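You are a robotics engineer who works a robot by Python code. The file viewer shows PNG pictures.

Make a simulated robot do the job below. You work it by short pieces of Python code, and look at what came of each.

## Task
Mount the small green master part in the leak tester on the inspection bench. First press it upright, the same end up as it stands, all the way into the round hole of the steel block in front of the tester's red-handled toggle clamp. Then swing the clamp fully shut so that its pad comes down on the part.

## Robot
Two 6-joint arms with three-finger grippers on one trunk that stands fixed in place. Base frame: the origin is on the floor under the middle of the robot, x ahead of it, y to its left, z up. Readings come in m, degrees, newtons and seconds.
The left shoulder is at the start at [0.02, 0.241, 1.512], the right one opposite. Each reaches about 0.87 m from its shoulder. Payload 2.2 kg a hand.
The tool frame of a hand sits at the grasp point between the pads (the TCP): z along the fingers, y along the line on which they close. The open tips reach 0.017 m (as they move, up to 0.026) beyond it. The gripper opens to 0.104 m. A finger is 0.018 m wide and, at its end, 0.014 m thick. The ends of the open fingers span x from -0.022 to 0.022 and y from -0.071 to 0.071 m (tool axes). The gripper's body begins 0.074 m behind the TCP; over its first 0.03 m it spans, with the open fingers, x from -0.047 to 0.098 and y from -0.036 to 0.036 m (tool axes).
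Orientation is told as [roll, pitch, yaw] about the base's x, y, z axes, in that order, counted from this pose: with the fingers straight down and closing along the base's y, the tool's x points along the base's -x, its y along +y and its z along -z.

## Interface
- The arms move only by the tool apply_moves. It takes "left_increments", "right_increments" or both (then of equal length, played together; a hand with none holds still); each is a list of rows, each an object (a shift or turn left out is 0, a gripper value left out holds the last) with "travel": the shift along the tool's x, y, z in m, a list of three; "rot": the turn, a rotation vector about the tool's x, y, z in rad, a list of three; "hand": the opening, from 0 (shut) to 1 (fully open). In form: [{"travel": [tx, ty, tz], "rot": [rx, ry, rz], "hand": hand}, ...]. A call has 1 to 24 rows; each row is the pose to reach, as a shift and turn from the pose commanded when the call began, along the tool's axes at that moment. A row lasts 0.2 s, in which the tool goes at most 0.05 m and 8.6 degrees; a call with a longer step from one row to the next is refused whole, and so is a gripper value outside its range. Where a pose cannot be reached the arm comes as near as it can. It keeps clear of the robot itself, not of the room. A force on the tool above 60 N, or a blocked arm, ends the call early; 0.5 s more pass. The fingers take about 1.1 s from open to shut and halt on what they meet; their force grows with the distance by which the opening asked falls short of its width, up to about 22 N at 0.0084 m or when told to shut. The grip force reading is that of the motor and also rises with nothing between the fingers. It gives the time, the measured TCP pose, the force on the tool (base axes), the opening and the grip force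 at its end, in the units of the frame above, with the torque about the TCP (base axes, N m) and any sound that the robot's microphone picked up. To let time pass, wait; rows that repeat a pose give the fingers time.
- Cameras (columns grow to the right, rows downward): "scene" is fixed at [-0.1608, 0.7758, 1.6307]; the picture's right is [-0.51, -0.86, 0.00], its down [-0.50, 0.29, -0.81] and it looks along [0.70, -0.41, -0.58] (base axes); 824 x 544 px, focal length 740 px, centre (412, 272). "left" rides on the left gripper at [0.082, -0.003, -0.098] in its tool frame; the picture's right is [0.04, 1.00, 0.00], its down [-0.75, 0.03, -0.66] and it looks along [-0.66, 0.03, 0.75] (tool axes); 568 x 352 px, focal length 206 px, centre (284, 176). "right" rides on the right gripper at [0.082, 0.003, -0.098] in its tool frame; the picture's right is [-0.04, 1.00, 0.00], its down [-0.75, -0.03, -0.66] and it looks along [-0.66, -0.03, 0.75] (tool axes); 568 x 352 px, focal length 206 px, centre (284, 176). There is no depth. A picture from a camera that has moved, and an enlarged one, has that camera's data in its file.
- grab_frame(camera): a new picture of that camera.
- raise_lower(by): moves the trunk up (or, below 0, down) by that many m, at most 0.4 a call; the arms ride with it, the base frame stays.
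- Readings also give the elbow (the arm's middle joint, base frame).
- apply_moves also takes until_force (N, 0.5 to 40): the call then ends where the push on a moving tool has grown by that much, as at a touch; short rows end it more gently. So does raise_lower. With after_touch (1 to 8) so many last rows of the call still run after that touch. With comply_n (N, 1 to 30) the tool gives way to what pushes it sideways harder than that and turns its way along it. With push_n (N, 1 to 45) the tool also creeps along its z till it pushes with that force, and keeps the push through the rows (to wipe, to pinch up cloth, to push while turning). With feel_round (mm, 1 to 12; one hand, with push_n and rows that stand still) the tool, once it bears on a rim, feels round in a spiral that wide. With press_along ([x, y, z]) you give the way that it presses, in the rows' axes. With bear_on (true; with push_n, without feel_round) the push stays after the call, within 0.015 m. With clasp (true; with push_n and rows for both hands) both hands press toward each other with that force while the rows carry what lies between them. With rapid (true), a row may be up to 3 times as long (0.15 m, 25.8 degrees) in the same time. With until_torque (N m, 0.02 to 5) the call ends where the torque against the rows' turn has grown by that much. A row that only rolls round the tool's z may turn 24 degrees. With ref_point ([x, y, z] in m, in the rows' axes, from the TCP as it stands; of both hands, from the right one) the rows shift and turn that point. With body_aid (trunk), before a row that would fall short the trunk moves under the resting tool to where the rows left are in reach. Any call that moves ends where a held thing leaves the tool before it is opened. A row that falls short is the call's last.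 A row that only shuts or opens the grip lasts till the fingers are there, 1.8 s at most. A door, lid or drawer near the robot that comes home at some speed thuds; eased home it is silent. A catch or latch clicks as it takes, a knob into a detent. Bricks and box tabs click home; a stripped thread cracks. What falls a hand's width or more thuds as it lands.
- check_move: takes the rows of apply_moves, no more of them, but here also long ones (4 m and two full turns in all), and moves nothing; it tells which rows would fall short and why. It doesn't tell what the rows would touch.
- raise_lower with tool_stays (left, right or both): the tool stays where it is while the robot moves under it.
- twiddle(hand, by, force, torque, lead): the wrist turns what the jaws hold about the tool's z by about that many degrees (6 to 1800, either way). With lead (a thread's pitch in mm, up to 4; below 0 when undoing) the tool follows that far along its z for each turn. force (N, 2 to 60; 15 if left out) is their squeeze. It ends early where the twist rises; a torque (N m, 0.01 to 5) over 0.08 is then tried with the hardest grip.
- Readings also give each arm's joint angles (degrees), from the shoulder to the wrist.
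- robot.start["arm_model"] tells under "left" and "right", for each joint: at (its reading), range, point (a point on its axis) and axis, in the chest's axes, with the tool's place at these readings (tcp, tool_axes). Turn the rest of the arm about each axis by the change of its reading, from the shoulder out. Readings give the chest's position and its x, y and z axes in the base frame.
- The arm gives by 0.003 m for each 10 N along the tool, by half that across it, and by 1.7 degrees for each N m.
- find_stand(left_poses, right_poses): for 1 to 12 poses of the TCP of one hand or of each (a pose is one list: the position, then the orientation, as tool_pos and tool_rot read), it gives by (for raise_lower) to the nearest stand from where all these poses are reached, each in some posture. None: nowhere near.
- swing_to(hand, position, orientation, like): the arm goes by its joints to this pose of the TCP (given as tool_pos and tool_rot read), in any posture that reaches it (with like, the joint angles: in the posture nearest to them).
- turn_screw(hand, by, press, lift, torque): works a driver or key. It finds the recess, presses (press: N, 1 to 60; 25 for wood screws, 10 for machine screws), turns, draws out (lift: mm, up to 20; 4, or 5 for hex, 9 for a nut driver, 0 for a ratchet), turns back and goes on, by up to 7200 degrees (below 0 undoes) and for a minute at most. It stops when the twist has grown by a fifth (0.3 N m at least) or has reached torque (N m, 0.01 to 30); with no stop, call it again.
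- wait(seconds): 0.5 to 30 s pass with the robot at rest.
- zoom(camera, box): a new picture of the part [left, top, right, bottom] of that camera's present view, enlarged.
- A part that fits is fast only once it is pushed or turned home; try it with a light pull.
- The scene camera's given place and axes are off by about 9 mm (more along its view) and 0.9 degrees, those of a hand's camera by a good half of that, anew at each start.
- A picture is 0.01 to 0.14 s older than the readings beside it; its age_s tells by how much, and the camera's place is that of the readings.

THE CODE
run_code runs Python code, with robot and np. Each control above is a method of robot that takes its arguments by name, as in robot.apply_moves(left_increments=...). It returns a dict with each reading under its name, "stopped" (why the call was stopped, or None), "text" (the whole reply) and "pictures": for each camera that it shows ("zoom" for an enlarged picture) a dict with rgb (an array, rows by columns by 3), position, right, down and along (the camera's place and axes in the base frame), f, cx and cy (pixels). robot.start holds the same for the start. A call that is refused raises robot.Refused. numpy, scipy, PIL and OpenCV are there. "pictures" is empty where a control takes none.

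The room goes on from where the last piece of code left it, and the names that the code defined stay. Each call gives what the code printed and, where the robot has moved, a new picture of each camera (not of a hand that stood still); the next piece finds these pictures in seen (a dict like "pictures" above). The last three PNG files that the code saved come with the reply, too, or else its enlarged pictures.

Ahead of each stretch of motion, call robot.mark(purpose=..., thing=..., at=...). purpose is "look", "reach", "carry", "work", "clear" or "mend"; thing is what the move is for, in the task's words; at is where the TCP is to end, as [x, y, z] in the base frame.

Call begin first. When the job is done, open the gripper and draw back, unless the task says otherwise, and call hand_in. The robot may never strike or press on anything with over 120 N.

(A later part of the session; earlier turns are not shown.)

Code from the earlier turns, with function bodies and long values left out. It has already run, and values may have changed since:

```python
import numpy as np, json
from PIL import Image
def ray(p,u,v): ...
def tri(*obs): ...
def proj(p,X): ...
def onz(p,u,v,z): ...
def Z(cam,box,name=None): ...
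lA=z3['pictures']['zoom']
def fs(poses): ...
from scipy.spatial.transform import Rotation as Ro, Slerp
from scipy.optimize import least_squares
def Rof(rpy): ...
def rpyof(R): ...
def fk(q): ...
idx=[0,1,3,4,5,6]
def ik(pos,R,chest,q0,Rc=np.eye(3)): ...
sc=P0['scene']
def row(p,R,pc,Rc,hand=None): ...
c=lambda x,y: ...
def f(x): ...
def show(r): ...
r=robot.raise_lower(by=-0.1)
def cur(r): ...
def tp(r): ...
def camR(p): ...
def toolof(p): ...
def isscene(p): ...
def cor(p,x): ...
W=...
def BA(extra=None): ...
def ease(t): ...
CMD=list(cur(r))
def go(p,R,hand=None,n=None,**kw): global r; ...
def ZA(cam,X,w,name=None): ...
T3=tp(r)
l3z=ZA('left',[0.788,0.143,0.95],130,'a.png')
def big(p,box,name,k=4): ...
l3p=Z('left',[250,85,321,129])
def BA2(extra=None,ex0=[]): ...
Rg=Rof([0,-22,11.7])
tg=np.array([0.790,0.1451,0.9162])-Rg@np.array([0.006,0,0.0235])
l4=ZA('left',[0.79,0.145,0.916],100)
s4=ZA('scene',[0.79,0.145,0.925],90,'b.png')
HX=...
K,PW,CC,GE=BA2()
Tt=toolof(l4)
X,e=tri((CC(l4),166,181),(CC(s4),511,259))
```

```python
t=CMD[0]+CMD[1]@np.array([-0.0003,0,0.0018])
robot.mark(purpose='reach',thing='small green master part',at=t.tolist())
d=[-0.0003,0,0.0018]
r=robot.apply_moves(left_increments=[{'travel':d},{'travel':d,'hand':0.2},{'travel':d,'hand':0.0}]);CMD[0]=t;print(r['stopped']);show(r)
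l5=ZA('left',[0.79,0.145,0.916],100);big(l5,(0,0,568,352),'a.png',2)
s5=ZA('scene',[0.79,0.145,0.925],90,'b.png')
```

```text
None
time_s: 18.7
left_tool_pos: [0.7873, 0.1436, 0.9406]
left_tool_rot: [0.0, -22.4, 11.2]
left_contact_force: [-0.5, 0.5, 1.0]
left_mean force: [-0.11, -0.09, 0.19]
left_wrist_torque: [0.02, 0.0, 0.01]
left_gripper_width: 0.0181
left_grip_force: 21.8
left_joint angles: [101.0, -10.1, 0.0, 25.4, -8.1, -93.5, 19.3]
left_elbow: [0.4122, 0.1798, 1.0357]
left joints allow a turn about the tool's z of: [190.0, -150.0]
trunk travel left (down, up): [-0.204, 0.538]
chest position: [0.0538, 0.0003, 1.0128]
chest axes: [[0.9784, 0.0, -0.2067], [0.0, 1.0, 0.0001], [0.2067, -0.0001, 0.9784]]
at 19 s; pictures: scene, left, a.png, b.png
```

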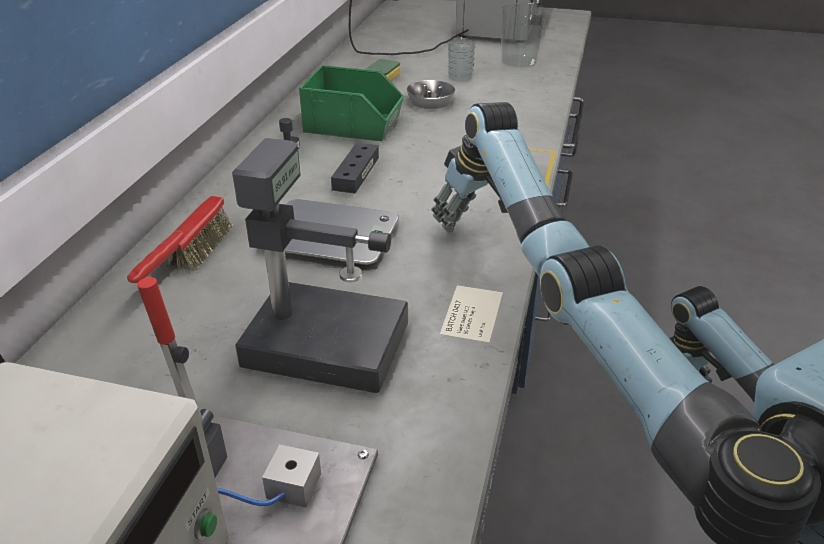

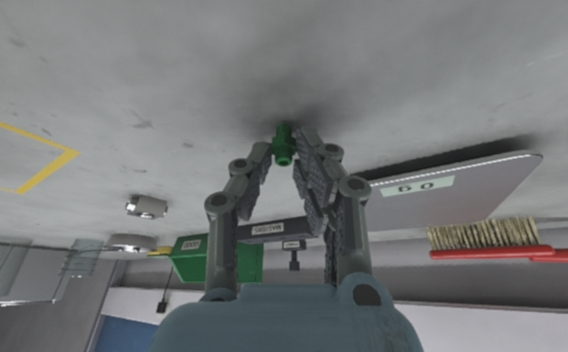

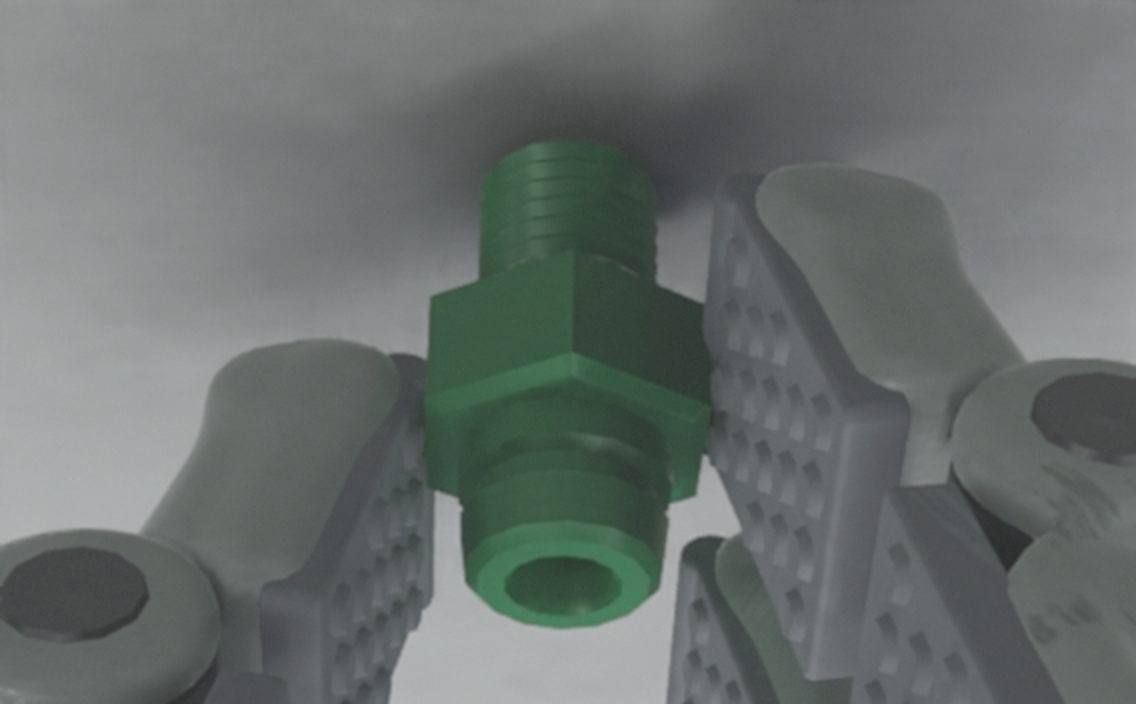

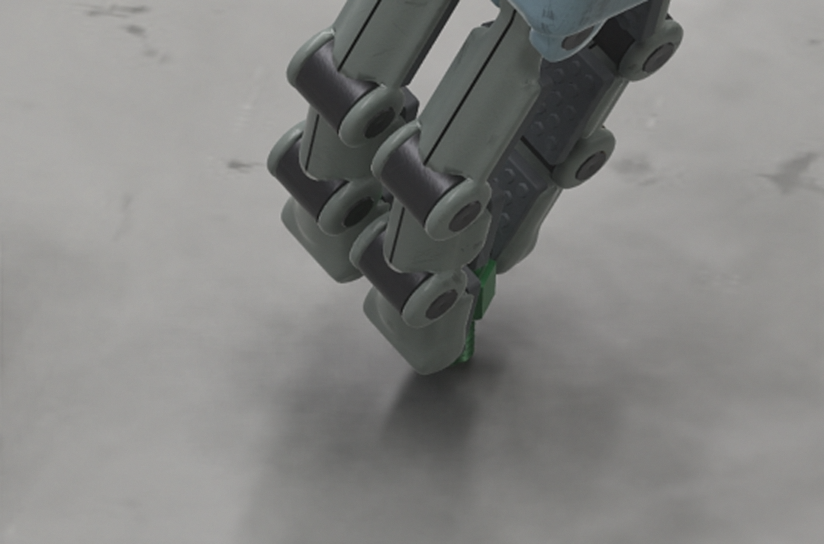

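```python
r5=r;T5=tp(r);print(toolof(l5)[0],rpyof(toolof(l5)[1]))
U=np.array([1,1,0])/2**.5;Wd=np.array([-1,1,0])/2**.5;Zz=np.array([0,0,1.])
def chestat(z):
    x=np.interp(z,[1.0128,1.1113,1.225],[.054,.0294,0.001]);a=np.interp(z,[1.0128,1.1113,1.225],[11.9,6.6,0])
    return np.array([x,0,z]),Ro.from_euler('y',a,degrees=True).as_matrix()
def IK(p,R,z,q=[60,30,0,70,0,-90,0]):
    cp,cr=chestat(z);q,e,pts=ik(p,R,cp,q,cr);return f"{q[idx].round(0)} e={e:.4f} elbow u={pts[3]@U:.2f} z={pts[3][2]:.2f}"
H=PW['hole'];hinge=H+U*0.105+Zz*0.038
for z in (1.21,1.28,1.35,1.41):
    print('chest',z)
    print(' above',IK(H+[-.003,-.003,.08],Rof([0,-22.4,45]),z))
    print(' ins  ',IK(H+[-.003,-.003,.03],Rof([0,-22.4,45]),z))
    print(' vert ',IK(H+[0,0,.035],Rof([0,0,45]),z))
    for a,p in ((97,-75),(97,-55),(50,-40),(0,-15),(0,0)):
        X=hinge+0.165*(-U*np.cos(np.radians(a))+Zz*np.sin(np.radians(a)))
        print(' lever',a,p,IK(X,Rof([0,p,45]),z))
for p,pi in (([0.73,0.16,0.975],-22.4),([0.73,0.16,0.975],-28),([0.72,0.16,0.98],-30)):
    print(p,pi,IK(p,Rof([0,pi,12]),1.0128),IK(np.array(p)+[0,0,.25],Rof([0,pi,12]),1.2628))
```

```text
[0.787  0.1439 0.9405] [ -0.0259 -22.2794  11.1605]
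chest 1.21
 above [  4.  90. 101.  72. -86.  57.] e=0.0257 elbow u=0.45 z=1.21
 ins   [ -5.  90. 101.  70. -78.  60.] e=0.0250 elbow u=0.45 z=1.21
 vert  [  21.   70.   85.   68. -108.   40.] e=0.0000 elbow u=0.46 z=1.11
 lever 97 -75 [  1.  90. 102.  18. -63.  81.] e=0.0258 elbow u=0.45 z=1.21
 lever 97 -55 [ 12.  90.  96.  47. -67.  56.] e=0.0053 elbow u=0.45 z=1.22
 lever 50 -40 [ 15.  90. 110.  60. -94.  63.] e=0.0413 elbow u=0.45 z=1.22
 lever 0 -15 [ -2.  90. 106.  77. -88.  62.] e=0.0380 elbow u=0.45 z=1.21
 lever 0 0 [ -1.  90.  97.  90. -91.  52.] e=0.0142 elbow u=0.45 z=1.21
chest 1.28
 above [ -9.  90. 101.  69. -73.  61.] e=0.0206 elbow u=0.45 z=1.28
 ins   [-18.  90. 101.  66. -64.  65.] e=0.0123 elbow u=0.45 z=1.27
 vert  [  15.   65.   82.   63. -101.   38.] e=0.0000 elbow u=0.45 z=1.15
 lever 97 -75 [-13.  90. 101.   7. -58.  95.] e=0.0169 elbow u=0.45 z=1.27
 lever 97 -55 [ -1.  90.  96.  42. -59.  66.] e=0.0069 elbow u=0.45 z=1.28
 lever 50 -40 [  0.  90. 111.  54. -84.  71.] e=0.0447 elbow u=0.45 z=1.28
 lever 0 -15 [-16.  90. 106.  72. -74.  65.] e=0.0277 elbow u=0.45 z=1.27
 lever 0 0 [-14.  90.  97.  88. -78.  52.] e=0.0051 elbow u=0.45 z=1.27
chest 1.35
 above [-21.  90. 100.  64. -60.  66.] e=0.0074 elbow u=0.45 z=1.34
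 ins   [-15.  74.  98.  53. -65.  59.] e=0.0000 elbow u=0.42 z=1.25
 vert  [ 12.  59.  77.  57. -95.  34.] e=0.0000 elbow u=0.44 z=1.18
 lever 97 -75 [-20.  86.  99.  -4. -52. 103.] e=0.0000 elbow u=0.44 z=1.31
 lever 97 -55 [-13.  90.  96.  34. -51.  77.] e=0.0003 elbow u=0.45 z=1.34
 lever 50 -40 [-13.  90. 111.  45. -74.  80.] e=0.0394 elbow u=0.45 z=1.34
 lever 0 -15 [-28.  90. 105.  67. -59.  69.] e=0.0093 elbow u=0.45 z=1.34
 lever 0 0 [ -8.  72.  94.  72. -84.  49.] e=0.0000 elbow u=0.43 z=1.24
chest 1.41
 above [-14.  72.  97.  51. -66.  58.] e=0.0000 elbow u=0.42 z=1.30
 ins   [ -9.  60.  92.  43. -66.  51.] e=0.0000 elbow u=0.40 z=1.24
 vert  [ 12.  53.  71.  51. -90.  30.] e=0.0000 elbow u=0.43 z=1.21
 lever 97 -75 [-10.  66.  94. -12. -48.  88.] e=0.0000 elbow u=0.41 z=1.27
 lever 97 -55 [ -4.  72.  92.  24. -54.  65.] e=0.0000 elbow u=0.43 z=1.30
 lever 50 -40 [-25.  90. 110.  37. -63.  88.] e=0.0257 elbow u=0.45 z=1.40
 lever 0 -15 [-19.  69. 100.  53. -67.  59.] e=0.0000 elbow u=0.40 z=1.29
 lever 0 0 [ -4.  61.  88.  61. -85.  43.] e=0.0000 elbow u=0.41 z=1.24
[0.73, 0.16, 0.975] -22.4 [  90.  -10.   58.  -11. -114.   15.] e=0.0000 elbow u=0.42 z=0.97 [ 92.  -9.  25.  -8. -96.  19.] e=0.0000 elbow u=0.39 z=1.30
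[0.73, 0.16, 0.975] -28 [  85.  -12.   65.  -15. -112.   14.] e=0.0000 elbow u=0.41 z=0.94 [ 83. -10.  42. -11. -99.  17.] e=0.0000 elbow u=0.38 z=1.25
[0.72, 0.16, 0.98] -30 [  83.  -12.   71.  -17. -113.   12.] e=0.0000 elbow u=0.40 z=0.93 [  80.  -10.   50.  -13. -102.   16.] e=0.0000 elbow u=0.38 z=1.23
at 19 s; pictures: none, as the robot has not moved
```

```python
def bez(P,t):
    P=[np.array(p,float) for p in P]
    while len(P)>1:P=[a+(b-a)*t for a,b in zip(P,P[1:])]
    return P[0]
def curve(ctrl,R,n,rot_pow=1):
    p0,Ra=CMD;rv=Ro.from_matrix(Ra.T@R).as_rotvec()
    return [(bez([p0]+ctrl,ease((i+1)/n)),Ra@Ro.from_rotvec(rv*ease((i+1)/n)**rot_pow).as_matrix()) for i in range(n)]
def play(path,hands=None,check=False,**kw):
    global r
    rows=[row(p,R,*CMD,None if hands is None else hands[i]) for i,(p,R) in enumerate(path)]
    if check: print(robot.check_move(left_increments=rows)['text']);return
    r=robot.apply_moves(left_increments=rows,**kw)
    CMD[:]=list(path[-1]) if not r['stopped'] else list(cur(r))
    print('stopped:',r['stopped']);show(r);return r
CMD[:]=[np.array([0.7867,0.1439,0.9398]),Rof([0,-22.25,11.5])];Rgrasp=CMD[1].copy()
print([ (p,IK(np.array([0.715,0.17,1.38]),Rof([0,p,14]),1.4128),IK([0.715,0.17,0.98],Rof([0,p,14]),1.0128)) for p in (-28,-30)])
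path=curve([CMD[0]+[-0.003,0,0.035],[0.715,0.17,0.978]],Rof([0,-30,14]),8,2)
play(path,check=True)
robot.mark(purpose='carry',thing='small green master part',at=[0.715,0.17,0.978])
play(path)
BOX=[233,113,333,175]
l6=Z('left',BOX);big(l6,(0,0,568,352),'a.png',2);print(l6['cx'],l6['cy'],l6['f'],l5['cx'],l5['cy'],l5['f'])
```

```text
[(-28, '[  80.  -10.   50.  -13. -104.   17.] e=0.0000 elbow u=0.38 z=1.39', '[  84.  -11.   70.  -16. -115.   14.] e=0.0021 elbow u=0.41 z=0.93'), (-30, '[  79.  -10.   53.  -14. -103.   17.] e=0.0000 elbow u=0.38 z=1.38', '[  83.  -12.   72.  -17. -114.   13.] e=0.0000 elbow u=0.40 z=0.93')]
every row is in reach
stopped: None
time_s: 20.6
left_tool_pos: [0.7163, 0.171, 0.9789]
left_tool_rot: [-0.1, -29.9, 14.2]
left_contact_force: [0.3, -0.3, -0.5]
left_wrist_torque: [0.0, 0.0, 0.0]
left_gripper_width: 0.0181
left_grip_force: 21.8
left_joint angles: [82.9, -11.7, 0.0, 71.9, -17.0, -114.4, 13.2]
left_elbow: [0.4016, 0.1727, 0.9277]
left joints allow a turn about the tool's z of: [180.0, -160.0]
trunk travel left (down, up): [-0.204, 0.538]
chest position: [0.054, 0.0004, 1.0127]
chest axes: [[0.9784, 0.0, -0.2069], [0.0, 1.0, 0.0], [0.2069, 0.0, 0.9784]]
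289.7 357.7 1167.1 284.0 366.3 1167.6
at 21 s; pictures: scene, left, a.png
```

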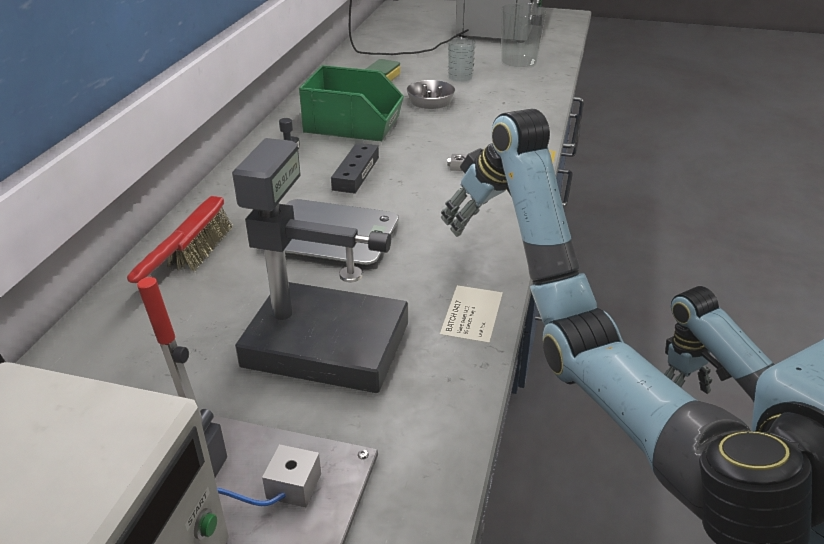

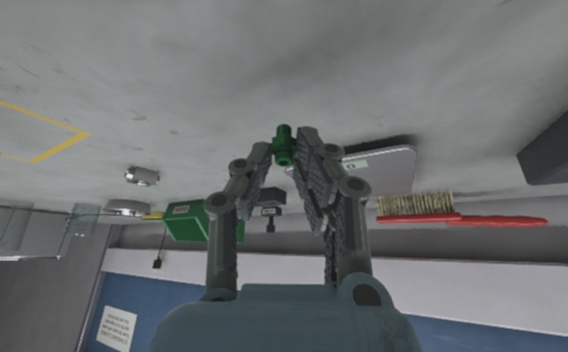

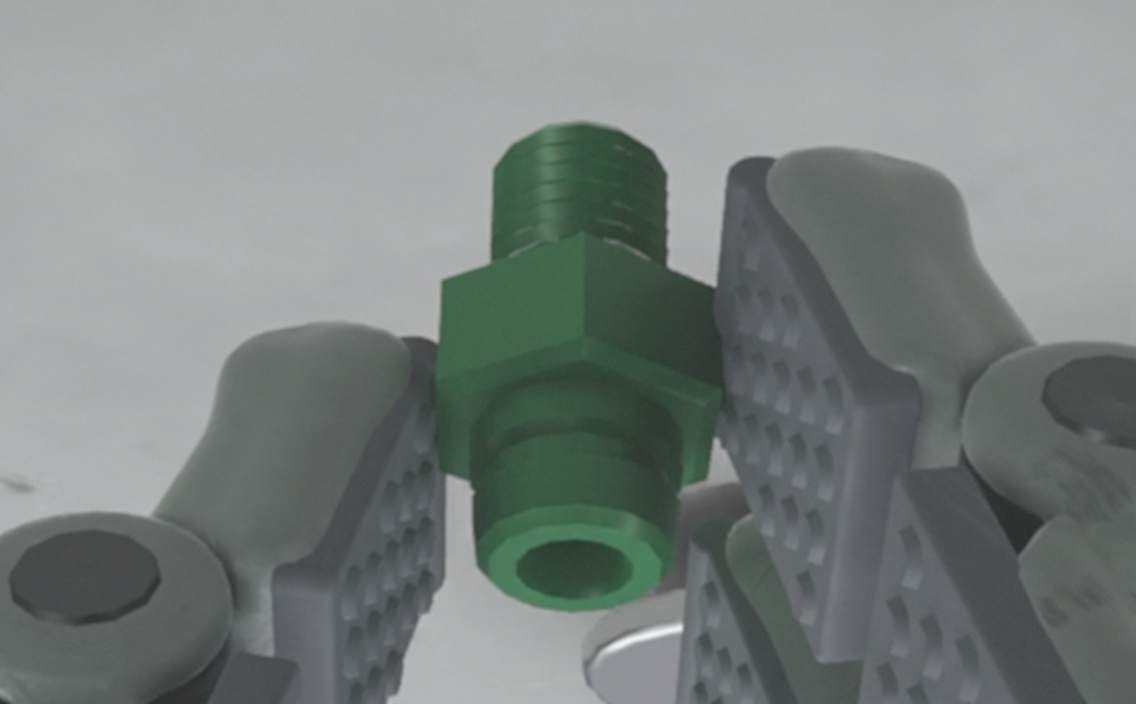

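```python
robot.mark(purpose='carry',thing='small green master part',at=[0.715,0.17,1.378])
r=robot.raise_lower(by=0.4);print(r['stopped']);show(r)
lq=robot.grab_frame(camera='left')['pictures']['left']
CMD[:]=list(cur(r))
Ri=Rof([0,-22.25,45])
PB=np.array([0.0008,0.0002,0.0114])+Rgrasp.T@np.array([0,0,-0.029]);print('part bottom in tool',PB)
tH=H+[0,0,0.035]-Ri@PB;print(tH)
path=curve([U*0.64+Wd*-0.15+Zz*1.26,U*0.66+Wd*0.12+Zz*1.14,tH],Ri,22)
for p,R in path[::2]: print(round(p@U,3),round(p@Wd,3),round(p[2],3),IK(p,R,r['chest position'][2]))
play(path,check=True)
```

```text
None
time_s: 26.0
left_tool_pos: [0.7153, 0.1701, 1.3768]
left_tool_rot: [0.0, -29.8, 14.1]
left_contact_force: [-0.4, -0.7, -0.6]
left_wrist_torque: [-0.02, 0.0, 0.0]
left_gripper_width: 0.0181
left_grip_force: 21.7
left_joint angles: [78.7, -9.9, 0.0, 52.9, -13.6, -103.3, 16.8]
left_elbow: [0.3583, 0.1842, 1.3746]
trunk travel left (down, up): [-0.604, 0.138]
chest position: [0.0029, -0.0008, 1.4121]
chest axes: [[1.0, 0.0, -0.0047], [0.0, 1.0, 0.0], [0.0047, 0.0, 1.0]]
part bottom in tool [0.0118 0.0002 0.0382]
[0.392  0.6158 1.0238]
0.626 -0.381 1.375 [  78.  -10.   54.  -14. -104.   17.] e=0.0000 elbow u=0.38 z=1.37
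0.628 -0.349 1.359 [  72.   -8.   65.  -14. -109.   15.] e=0.0000 elbow u=0.39 z=1.33
0.632 -0.291 1.331 [  63.   -4.   80.  -13. -115.   13.] e=0.0000 elbow u=0.39 z=1.28
0.637 -0.214 1.292 [  51.    3.   96.   -8. -115.   14.] e=0.0199 elbow u=0.40 z=1.22
0.645 -0.127 1.248 [  38.   20.  108.   12. -115.   25.] e=0.0235 elbow u=0.43 z=1.18
0.655 -0.04 1.2 [  28.   37.  113.   27. -115.   37.] e=0.0000 elbow u=0.44 z=1.18
0.667 0.037 1.152 [ 10.  59. 114.  44. -96.  51.] e=0.0000 elbow u=0.43 z=1.24
0.68 0.095 1.108 [ -9.  77. 110.  54. -73.  62.] e=0.0000 elbow u=0.43 z=1.33
0.694 0.132 1.07 [-19.  83. 105.  56. -61.  65.] e=0.0000 elbow u=0.44 z=1.36
0.705 0.151 1.042 [-16.  75. 100.  52. -64.  60.] e=0.0000 elbow u=0.42 z=1.32
0.712 0.158 1.026 [-13.  70.  97.  50. -66.  57.] e=0.0000 elbow u=0.42 z=1.29
left hand would fall short: row 6, 7, 8, 9, 10, 11, 12, 13, 14, 15, 16, 17, 18, 19 (row 6: joint 5 at its end (1 is at the shoulder); short by 0.031 m and 1.0 degrees; another posture of the arm reaches the last pose; with body_aid the robot looks for a place from which the rows are in reach)
at 26 s; pictures: scene, right, left
```

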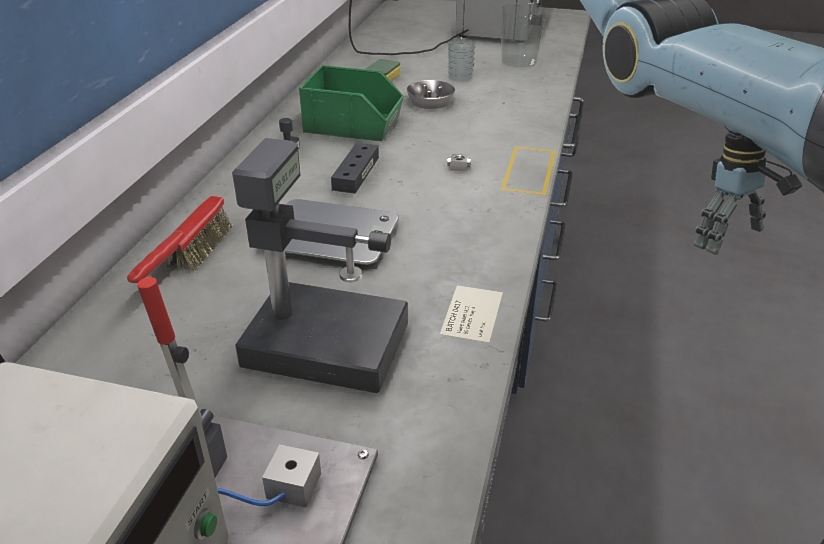

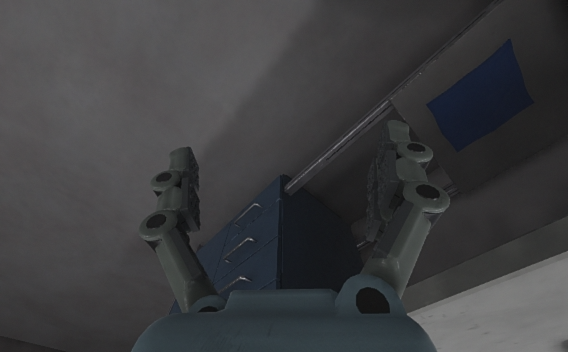

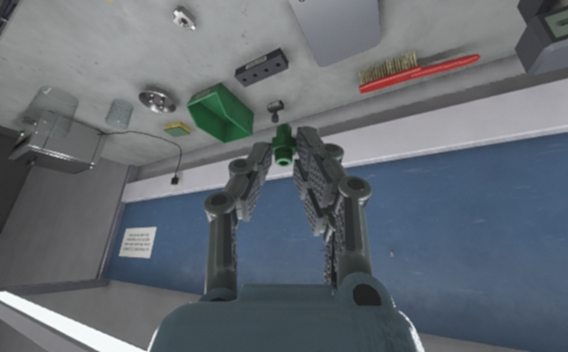

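```python
def curve2(ctrl,n,rotf):
    P=np.array([bez([CMD[0]]+ctrl,t) for t in np.linspace(0,1,400)]);s=np.r_[0,np.cumsum(np.linalg.norm(np.diff(P,axis=0),axis=1))];L=s[-1];s/=L
    v=np.minimum(1,np.minimum(np.arange(1,n+1),np.arange(n,0,-1))/4);tt=np.cumsum(v)/v.sum();print('len',L,'max step',L*v.max()/v.sum())
    return [(np.array([np.interp(t,s,P[:,k]) for k in range(3)]),rotf(t)) for t in tt]
e0=rpyof(CMD[1])
rotf=lambda t:Rof([e0[0]*(1-t),e0[1]+(-22.25-e0[1])*ease(np.clip((t-.3)/.4,0,1)),e0[2]+(45-e0[2])*ease(min(1,t/.8))])
path=curve2([U*0.59+Wd*-0.28+Zz*1.08,U*0.55+Wd*0.0+Zz*1.03,tH],22,rotf)
for p,R in path[1::2]: print(round(p@U,3),round(p@Wd,3),round(p[2],3),IK(p,R,r['chest position'][2]))
play(path,check=True)
print('knob',[ (X@U,X@Wd,X[2]) for X in [tri((CC(sc),380,241),(CC(lA),58,269))[0]]])
```

```text
len 0.7244553698298118 max step 0.03812922999104273
0.623 -0.375 1.35 [  73.  -10.   60.  -15. -104.   16.] e=0.0000 elbow u=0.38 z=1.34
0.615 -0.347 1.291 [  61.  -10.   73.  -17. -106.   15.] e=0.0000 elbow u=0.36 z=1.28
0.606 -0.304 1.228 [  49.   -9.   85.  -20. -106.   16.] e=0.0000 elbow u=0.34 z=1.21
0.598 -0.253 1.172 [  38.   -7.   95.  -20. -105.   19.] e=0.0000 elbow u=0.32 z=1.16
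0.594 -0.193 1.125 [  29.   -2.  102.  -17. -107.   25.] e=0.0000 elbow u=0.31 z=1.13
0.595 -0.127 1.088 [  22.    7.  107.   -8. -109.   33.] e=0.0000 elbow u=0.32 z=1.11
0.604 -0.056 1.06 [  14.   21.  110.    6. -107.   43.] e=0.0000 elbow u=0.35 z=1.11
0.623 0.015 1.041 [  5.  37. 111.  21. -99.  53.] e=0.0000 elbow u=0.37 z=1.14
0.654 0.083 1.03 [ -5.  55. 108.  36. -84.  60.] e=0.0000 elbow u=0.39 z=1.21
0.693 0.137 1.025 [-12.  67. 101.  46. -71.  59.] e=0.0000 elbow u=0.41 z=1.27
0.713 0.158 1.024 [-12.  69.  96.  50. -66.  56.] e=0.0000 elbow u=0.41 z=1.29
every row is in reach
knob [(np.float64(0.6828988051632583), np.float64(-0.100627681524598), np.float64(1.0978328190357727))]
at 26 s; pictures: scene
```

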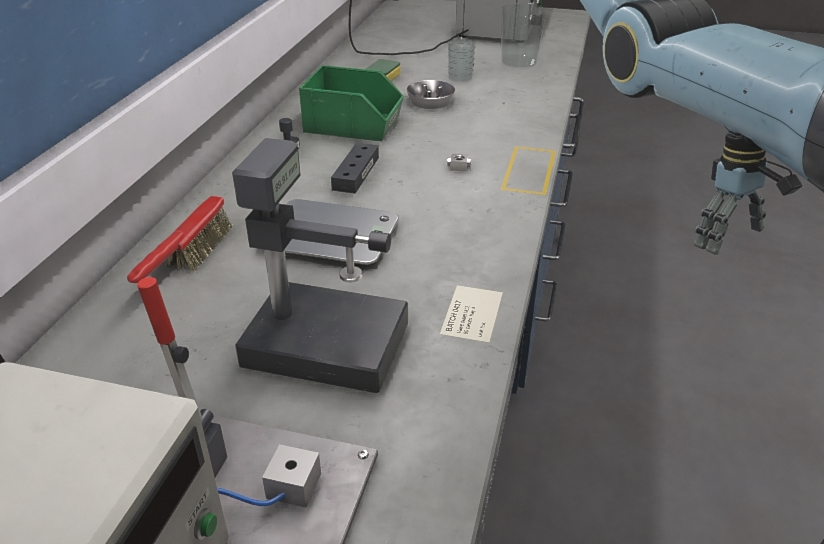

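```python
robot.mark(purpose='carry',thing='small green master part',at=tH.tolist())
play(path);r7=r;T7=tp(r)
l7=ZA('left',H,110);big(l7,(0,0,568,352),'a.png',2)
l7p=Z('left',BOX);big(l7p,(0,0,568,352),'c.png',2)
s7=ZA('scene',H+[0,0,0.025],140,'b.png')
```

```text
stopped: None
time_s: 31.6
left_tool_pos: [0.3932, 0.6149, 1.0236]
left_tool_rot: [-0.2, -22.2, 45.0]
left_contact_force: [-0.4, -0.3, -0.2]
left_wrist_torque: [0.01, 0.03, -0.04]
left_gripper_width: 0.0181
left_grip_force: 21.6
left_joint angles: [-12.3, 69.6, 0.0, 96.3, 49.7, -66.5, 56.5]
left_elbow: [0.0292, 0.5599, 1.2873]
left joints allow a turn about the tool's z of: [220.0, -110.0]
trunk travel left (down, up): [-0.604, 0.138]
chest position: [0.0027, -0.0005, 1.4121]
chest axes: [[1.0, 0.0, -0.0045], [0.0, 1.0, -0.0002], [0.0045, 0.0002, 1.0]]
at 32 s; pictures: scene, left, a.png, c.png, b.png
```

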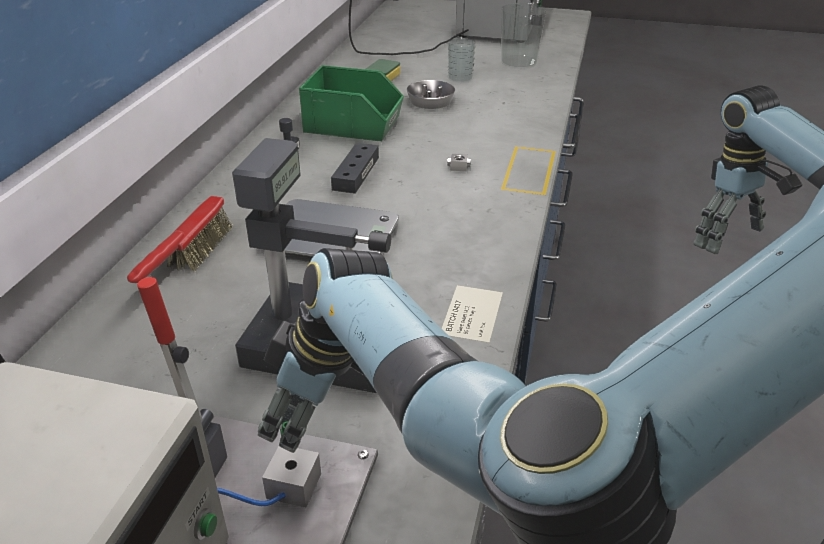

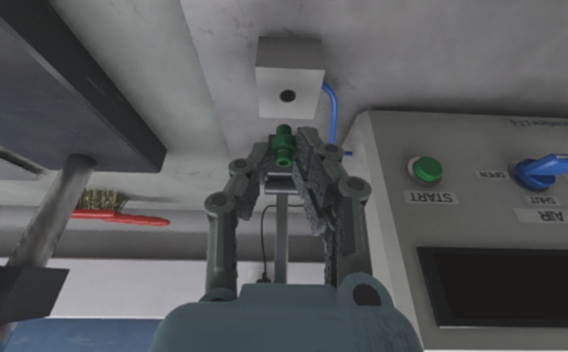

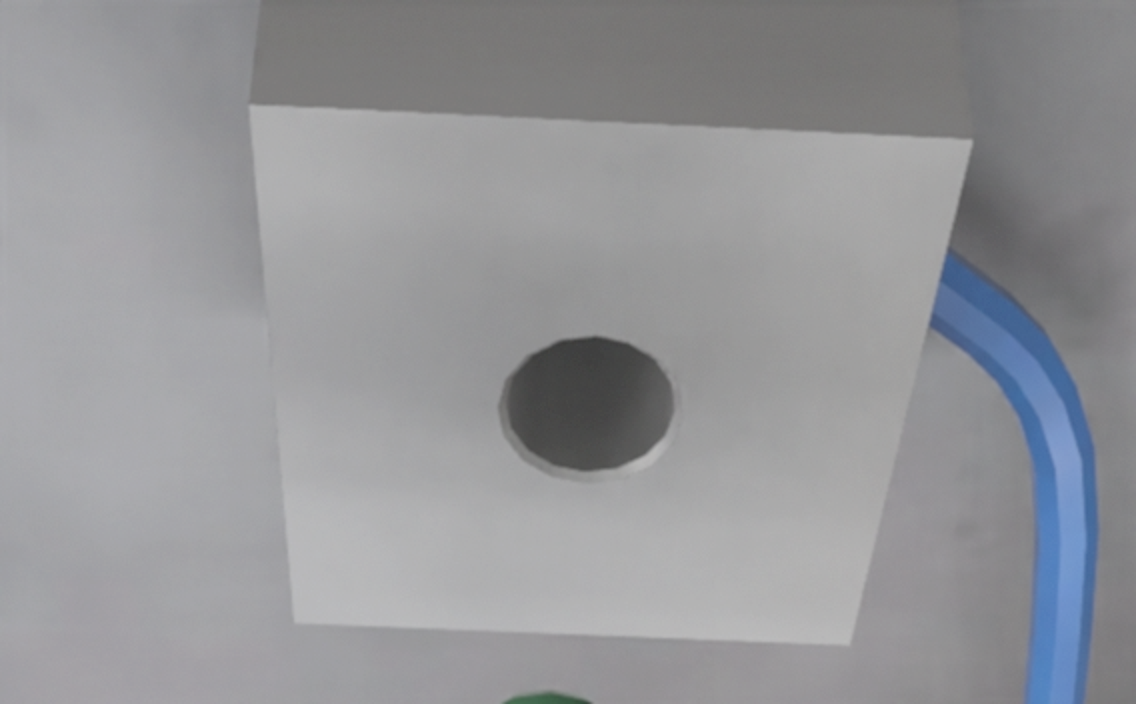

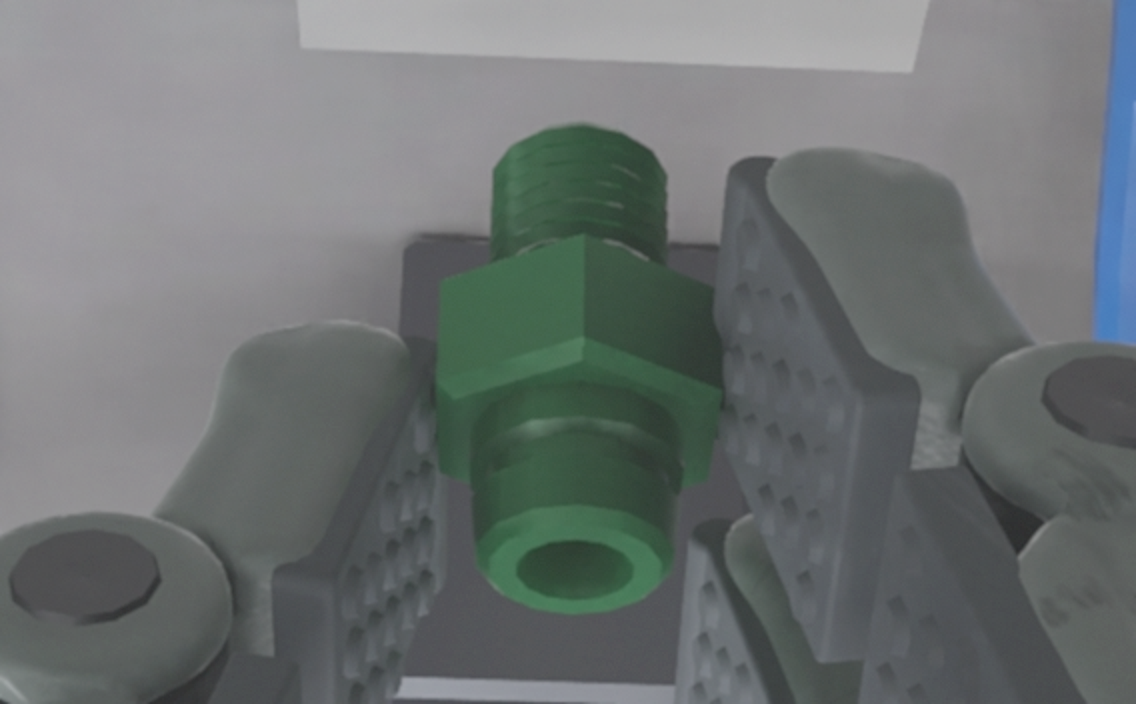

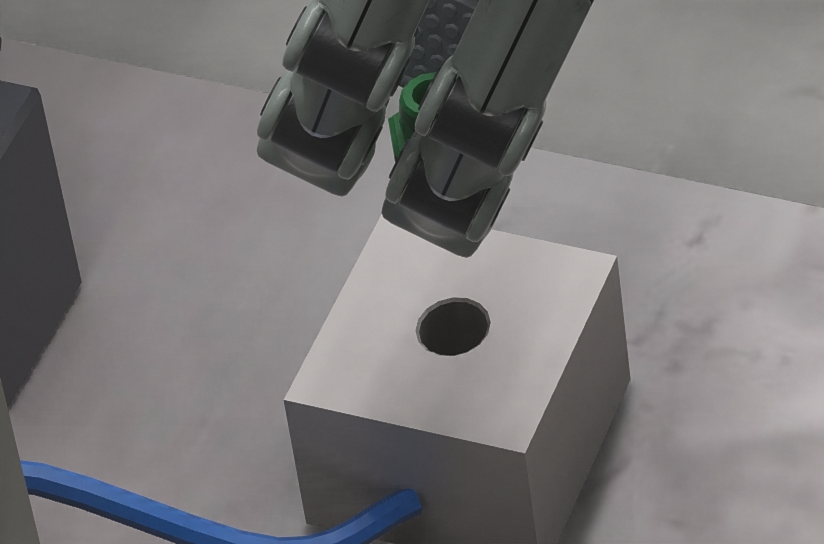

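```python
from PIL import ImageDraw
W['c2'].append((l7,125,52,.7));W['c3'].append((l7,486.3,69.7,.7));W['c4'].append((l7,425.3,322.5,.7));W['c1'].append((l7,147.5,311.5,.7))
GX=[l4,l7]
K,PW,CC,GE=BA2()
H=np.mean([PW[k] for k in('c1','c2','c3','c4')],0);print('H',H)
# part pose from the hex, in the same camera
hx=[(2,1,292,168.5),(2,0,292.3,117),(1,1,361,195.5),(3,1,218.3,190),(3,0,220.8,140.5),(0,1,354,240.5),(4,1,219.5,236)]
def partfit(p,hx,topuv,free=False):
    def f(x):
        R=Ro.from_rotvec([x[4],x[5],0]).as_matrix();res=list(proj(p,x[:3])-topuv)+[x[4]*(1 if free else 1e4),x[5]*(1 if free else 1e4)]
        for k,upp,u,v in hx:
            an=x[3]+np.radians(60*k);res+=list(proj(p,x[:3]+R@[GE[4]*np.cos(an),GE[4]*np.sin(an),-(GE[6] if upp else GE[7])])-[u,v])
        return res
    s=least_squares(f,np.r_[H+[0,0,.05],1.83,0,0],x_scale=[.001]*3+[.02]*3);return s.x,np.abs(s.fun).max()
x,e=partfit(CC(l7p),hx,[287.3,284.5]);print(x,e,'rel',(x[:3]-H)@U,(x[:3]-H)@Wd,x[2]-H[2]);print(partfit(CC(l7p),hx,[287.3,284.5],True))
def circ(X,rad): return [np.array(X)+[rad*np.cos(a),rad*np.sin(a),0] for a in np.linspace(0,2*np.pi,40)]
def overlay(p,pc,lines,box,name,k=4):
    big(p,box,name,k);im=Image.open(name);d=ImageDraw.Draw(im)
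    for L in lines: d.line([tuple((proj(pc,X)-box[:2])*k) for X in L],fill=(255,0,0))
    im.save(name)
overlay(s7,CC(s7),[circ(x[:3],.0034),circ(x[:3],.0053),circ(H,.0073)],(360,50,500,190),'a.png',6)
overlay(l7p,CC(l7p),[circ(x[:3],.0034),circ(x[:3],.0053),circ(x[:3]-[0,0,.0285],.0056)],(0,0,568,352),'b.png',2)
overlay(l7,CC(l7),[circ(H,.0073)],(200,130,400,280),'c.png',4)
```

```text
a [-0.3 -1.2];a [-0.2  0.2];a [ 0.4 -0.4];a [-0.2  0.2];a [-0.1 -0.6];a [-0.2  0.8];a [-2.3 -0.6];o [0.8 1. ];o [0.7 3.1];o [0.4 1.2];o [-1.2  1.1];o [-0.2  0.4];o [-0.6  0.2];o [-1.6  3.2];o [-2.6 -1. ];o [-0.4  2.1];h [-0.1 -1.1];h [0.1 0.2];h [0.5 0.2];h [-0.1  0.3];h [-0.3  0.5];h [-0.2 -0.3];h [0.2 0.2];h [-0.  -0.1];h [ 0.  -0.1];h [0.4 1.2];h [ 0.2 -0.6];h [ 0.2 -0.5];h [-0.3 -0.1];h [-0.4 -0.1];h [-0.1 -0.1];h [-0.1  0.1];h [-0.3 -0.5];h [0.2 0.1];h [0.1 1.1];h [-0.4 -0.4];h [0.1 0.4];h [ 0.3 -0.2];h [-0.3 -0. ];h [ 0.3 -0.3];
cost 24.63079153043249 cams [-0.0036  0.0039 -0.0046 -0.0029 -0.0019 -0.0004 -0.0016 -0.0014 -0.0037
  0.0062  0.0119  0.0016] 
 [0.0188 0.024  0.0597 0.0167 0.0098 1.2521 0.0099 0.0173 0.0086 0.013 ]
part [0.7891 0.1449 0.9284] [0.0009 0.0003 0.0009]
hole [0.393  0.6196 0.9491] [0.0009 0.0008 0.001 ]
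c1 [0.4283 0.6198 0.9491] [0.0008 0.0007 0.001 ]
c2 [0.3931 0.5843 0.9491] [0.0008 0.0007 0.001 ]
c3 [0.3577 0.6196 0.9491] [0.0008 0.0007 0.001 ]
c4 [0.3929 0.6551 0.9491] [0.0008 0.0008 0.001 ]
htop [0.4855 0.7118 1.1875] [0.0014 0.001  0.0012]
pad [0.468  0.6948 1.095 ] [0.0014 0.001  0.0015]
H [0.393  0.6197 0.9491]
[ 0.3948  0.617   1.013   1.8374  0.     -0.    ] 0.9259337409865793 rel -0.0006493672214201625 -0.0031454499277107934 0.06381666802211416
(array([ 0.3948,  0.617 ,  1.0129,  1.8387,  0.0053, -0.0019]), np.float64(0.7836075720285862))
at 32 s; pictures: a.png, b.png, c.png
```

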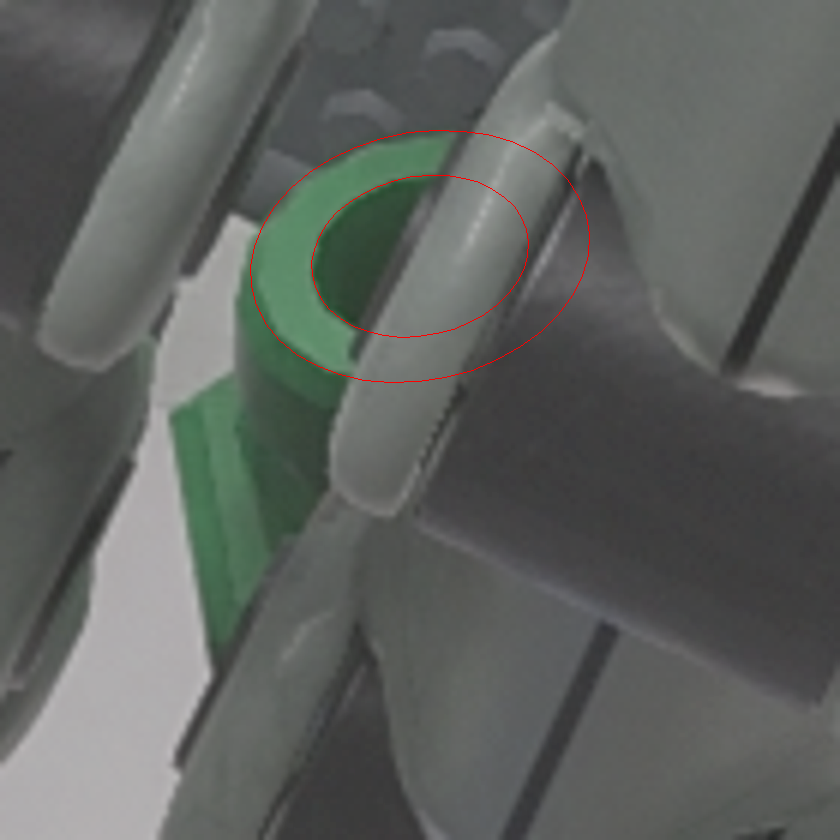

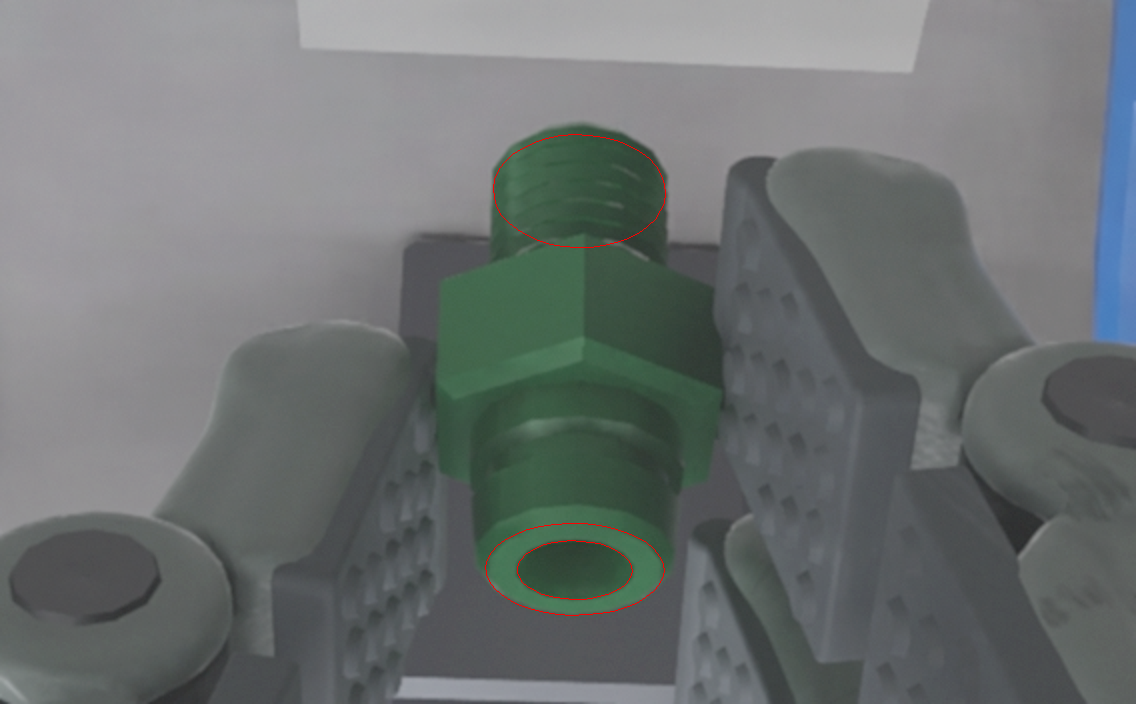

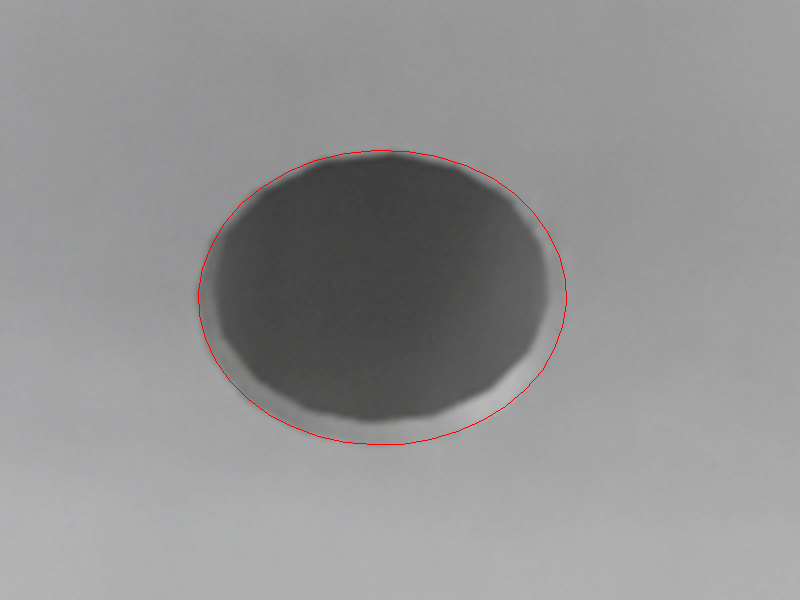

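```python
t=CMD[0]+U*0.00065+Wd*0.00315-Zz*0.031
robot.mark(purpose='carry',thing='small green master part',at=t.tolist())
go(t,CMD[1],n=5);r8=r
l8=Z('left',[228,90,348,175]);big(l8,(0,0,568,352),'a.png',2)
s8=ZA('scene',H+[0,0,0.02],140,'b.png')
overlay(s8,CC(s8),[circ(H+[0,0,.0328],.0034),circ(H+[0,0,.0328],.0053)],(340,160,480,300),'c.png',6)
```

```text
stopped: None
time_s: 33.0
left_tool_pos: [0.3921, 0.6182, 0.9947]
left_tool_rot: [0.0, -22.3, 45.1]
left_contact_force: [1.0, 1.1, -0.4]
left_wrist_torque: [-0.03, -0.02, 0.01]
left_gripper_width: 0.0181
left_grip_force: 22.0
left_joint angles: [-10.2, 63.3, 0.0, 92.7, 45.2, -66.4, 52.5]
left_elbow: [0.0203, 0.5498, 1.2538]
left joints allow a turn about the tool's z of: [220.0, -120.0]
trunk travel left (down, up): [-0.604, 0.138]
chest position: [0.0027, -0.0005, 1.4121]
chest axes: [[1.0, 0.0, -0.0045], [0.0, 1.0, -0.0002], [0.0045, 0.0002, 1.0]]
at 33 s; pictures: scene, left, a.png, b.png, c.png
```

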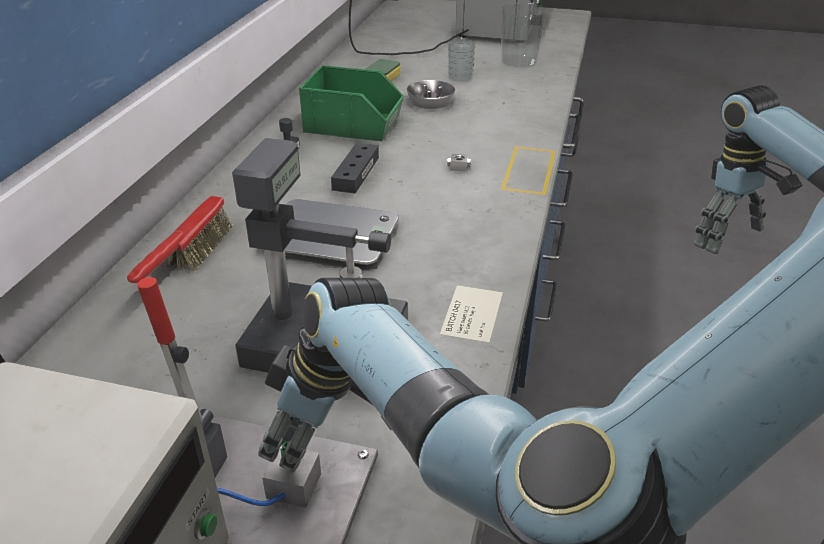

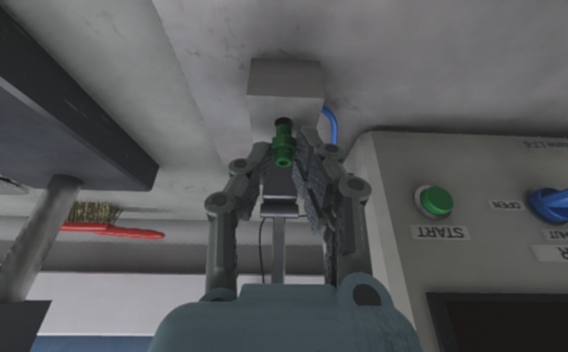

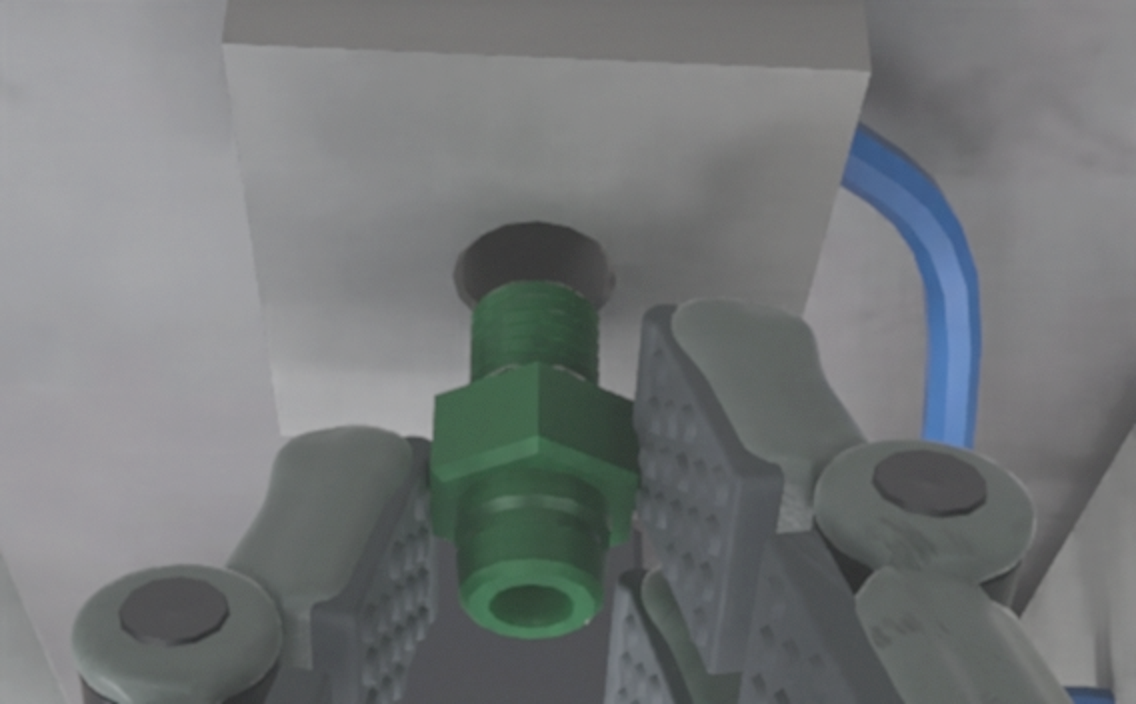

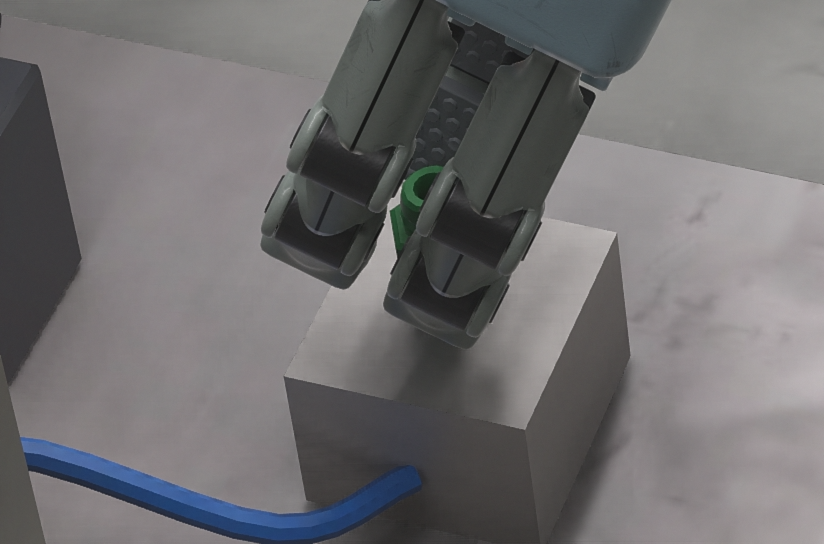

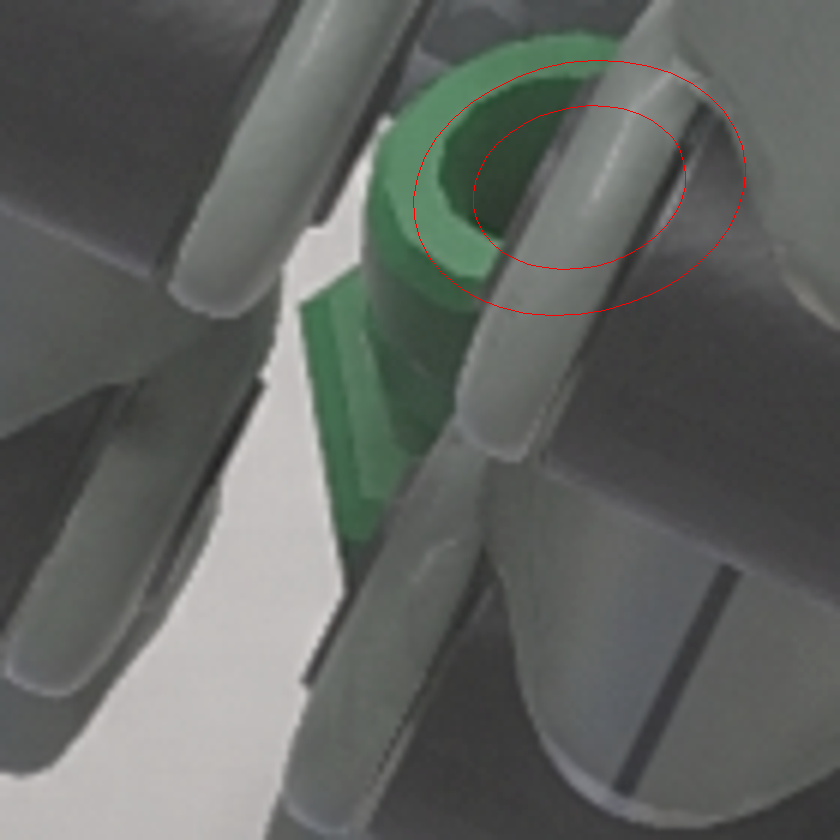

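```python
def camfit(p,obs):
    q=cor(p,K)
    def f(k):
        qq=cor(q,np.r_[np.zeros(6),k]);res=list(k[3:]/.003)+list(k[:3]/.003)
        for n,u,v in obs: res+=list((proj(qq,PW[n])-[u,v])/.5)
        return res
    s=least_squares(f,np.zeros(6),x_scale=.001);print('camfit',s.x,np.abs(s.fun).max());return cor(q,np.r_[np.zeros(6),s.x])
def rel(X): return np.array([(X-H)@U,(X-H)@Wd,X[2]-H[2]])*1000
c8=camfit(l8,[('c2',111.5,21.3),('c3',435.3,36),('c1',140.5,217.5)])
c7=CC(l7p);pcam=camR(c7).T@(x[:3]-c7['position'])
print(rel(c8['position']+camR(c8)@pcam))
X,e=tri((c8,265.5,303),(CC(s8),340+(580-35)/6,160+(187-29)/6));print(rel(X),e)
Tt=toolof(l7p);print('top in tool',Tt[1].T@(x[:3]-Tt[0]))
```

```text
camfit [-0.      0.0002 -0.     -0.0002  0.0013 -0.0031] 1.049171340014936
[ 0.8041  0.0857 33.7851]
[ 1.145  -0.0175 33.6317] [0.0001307819691683459, 0.0001307819691684372]
top in tool [ 0.0019 -0.0004  0.0109]
at 33 s; pictures: none, as the robot has not moved
```

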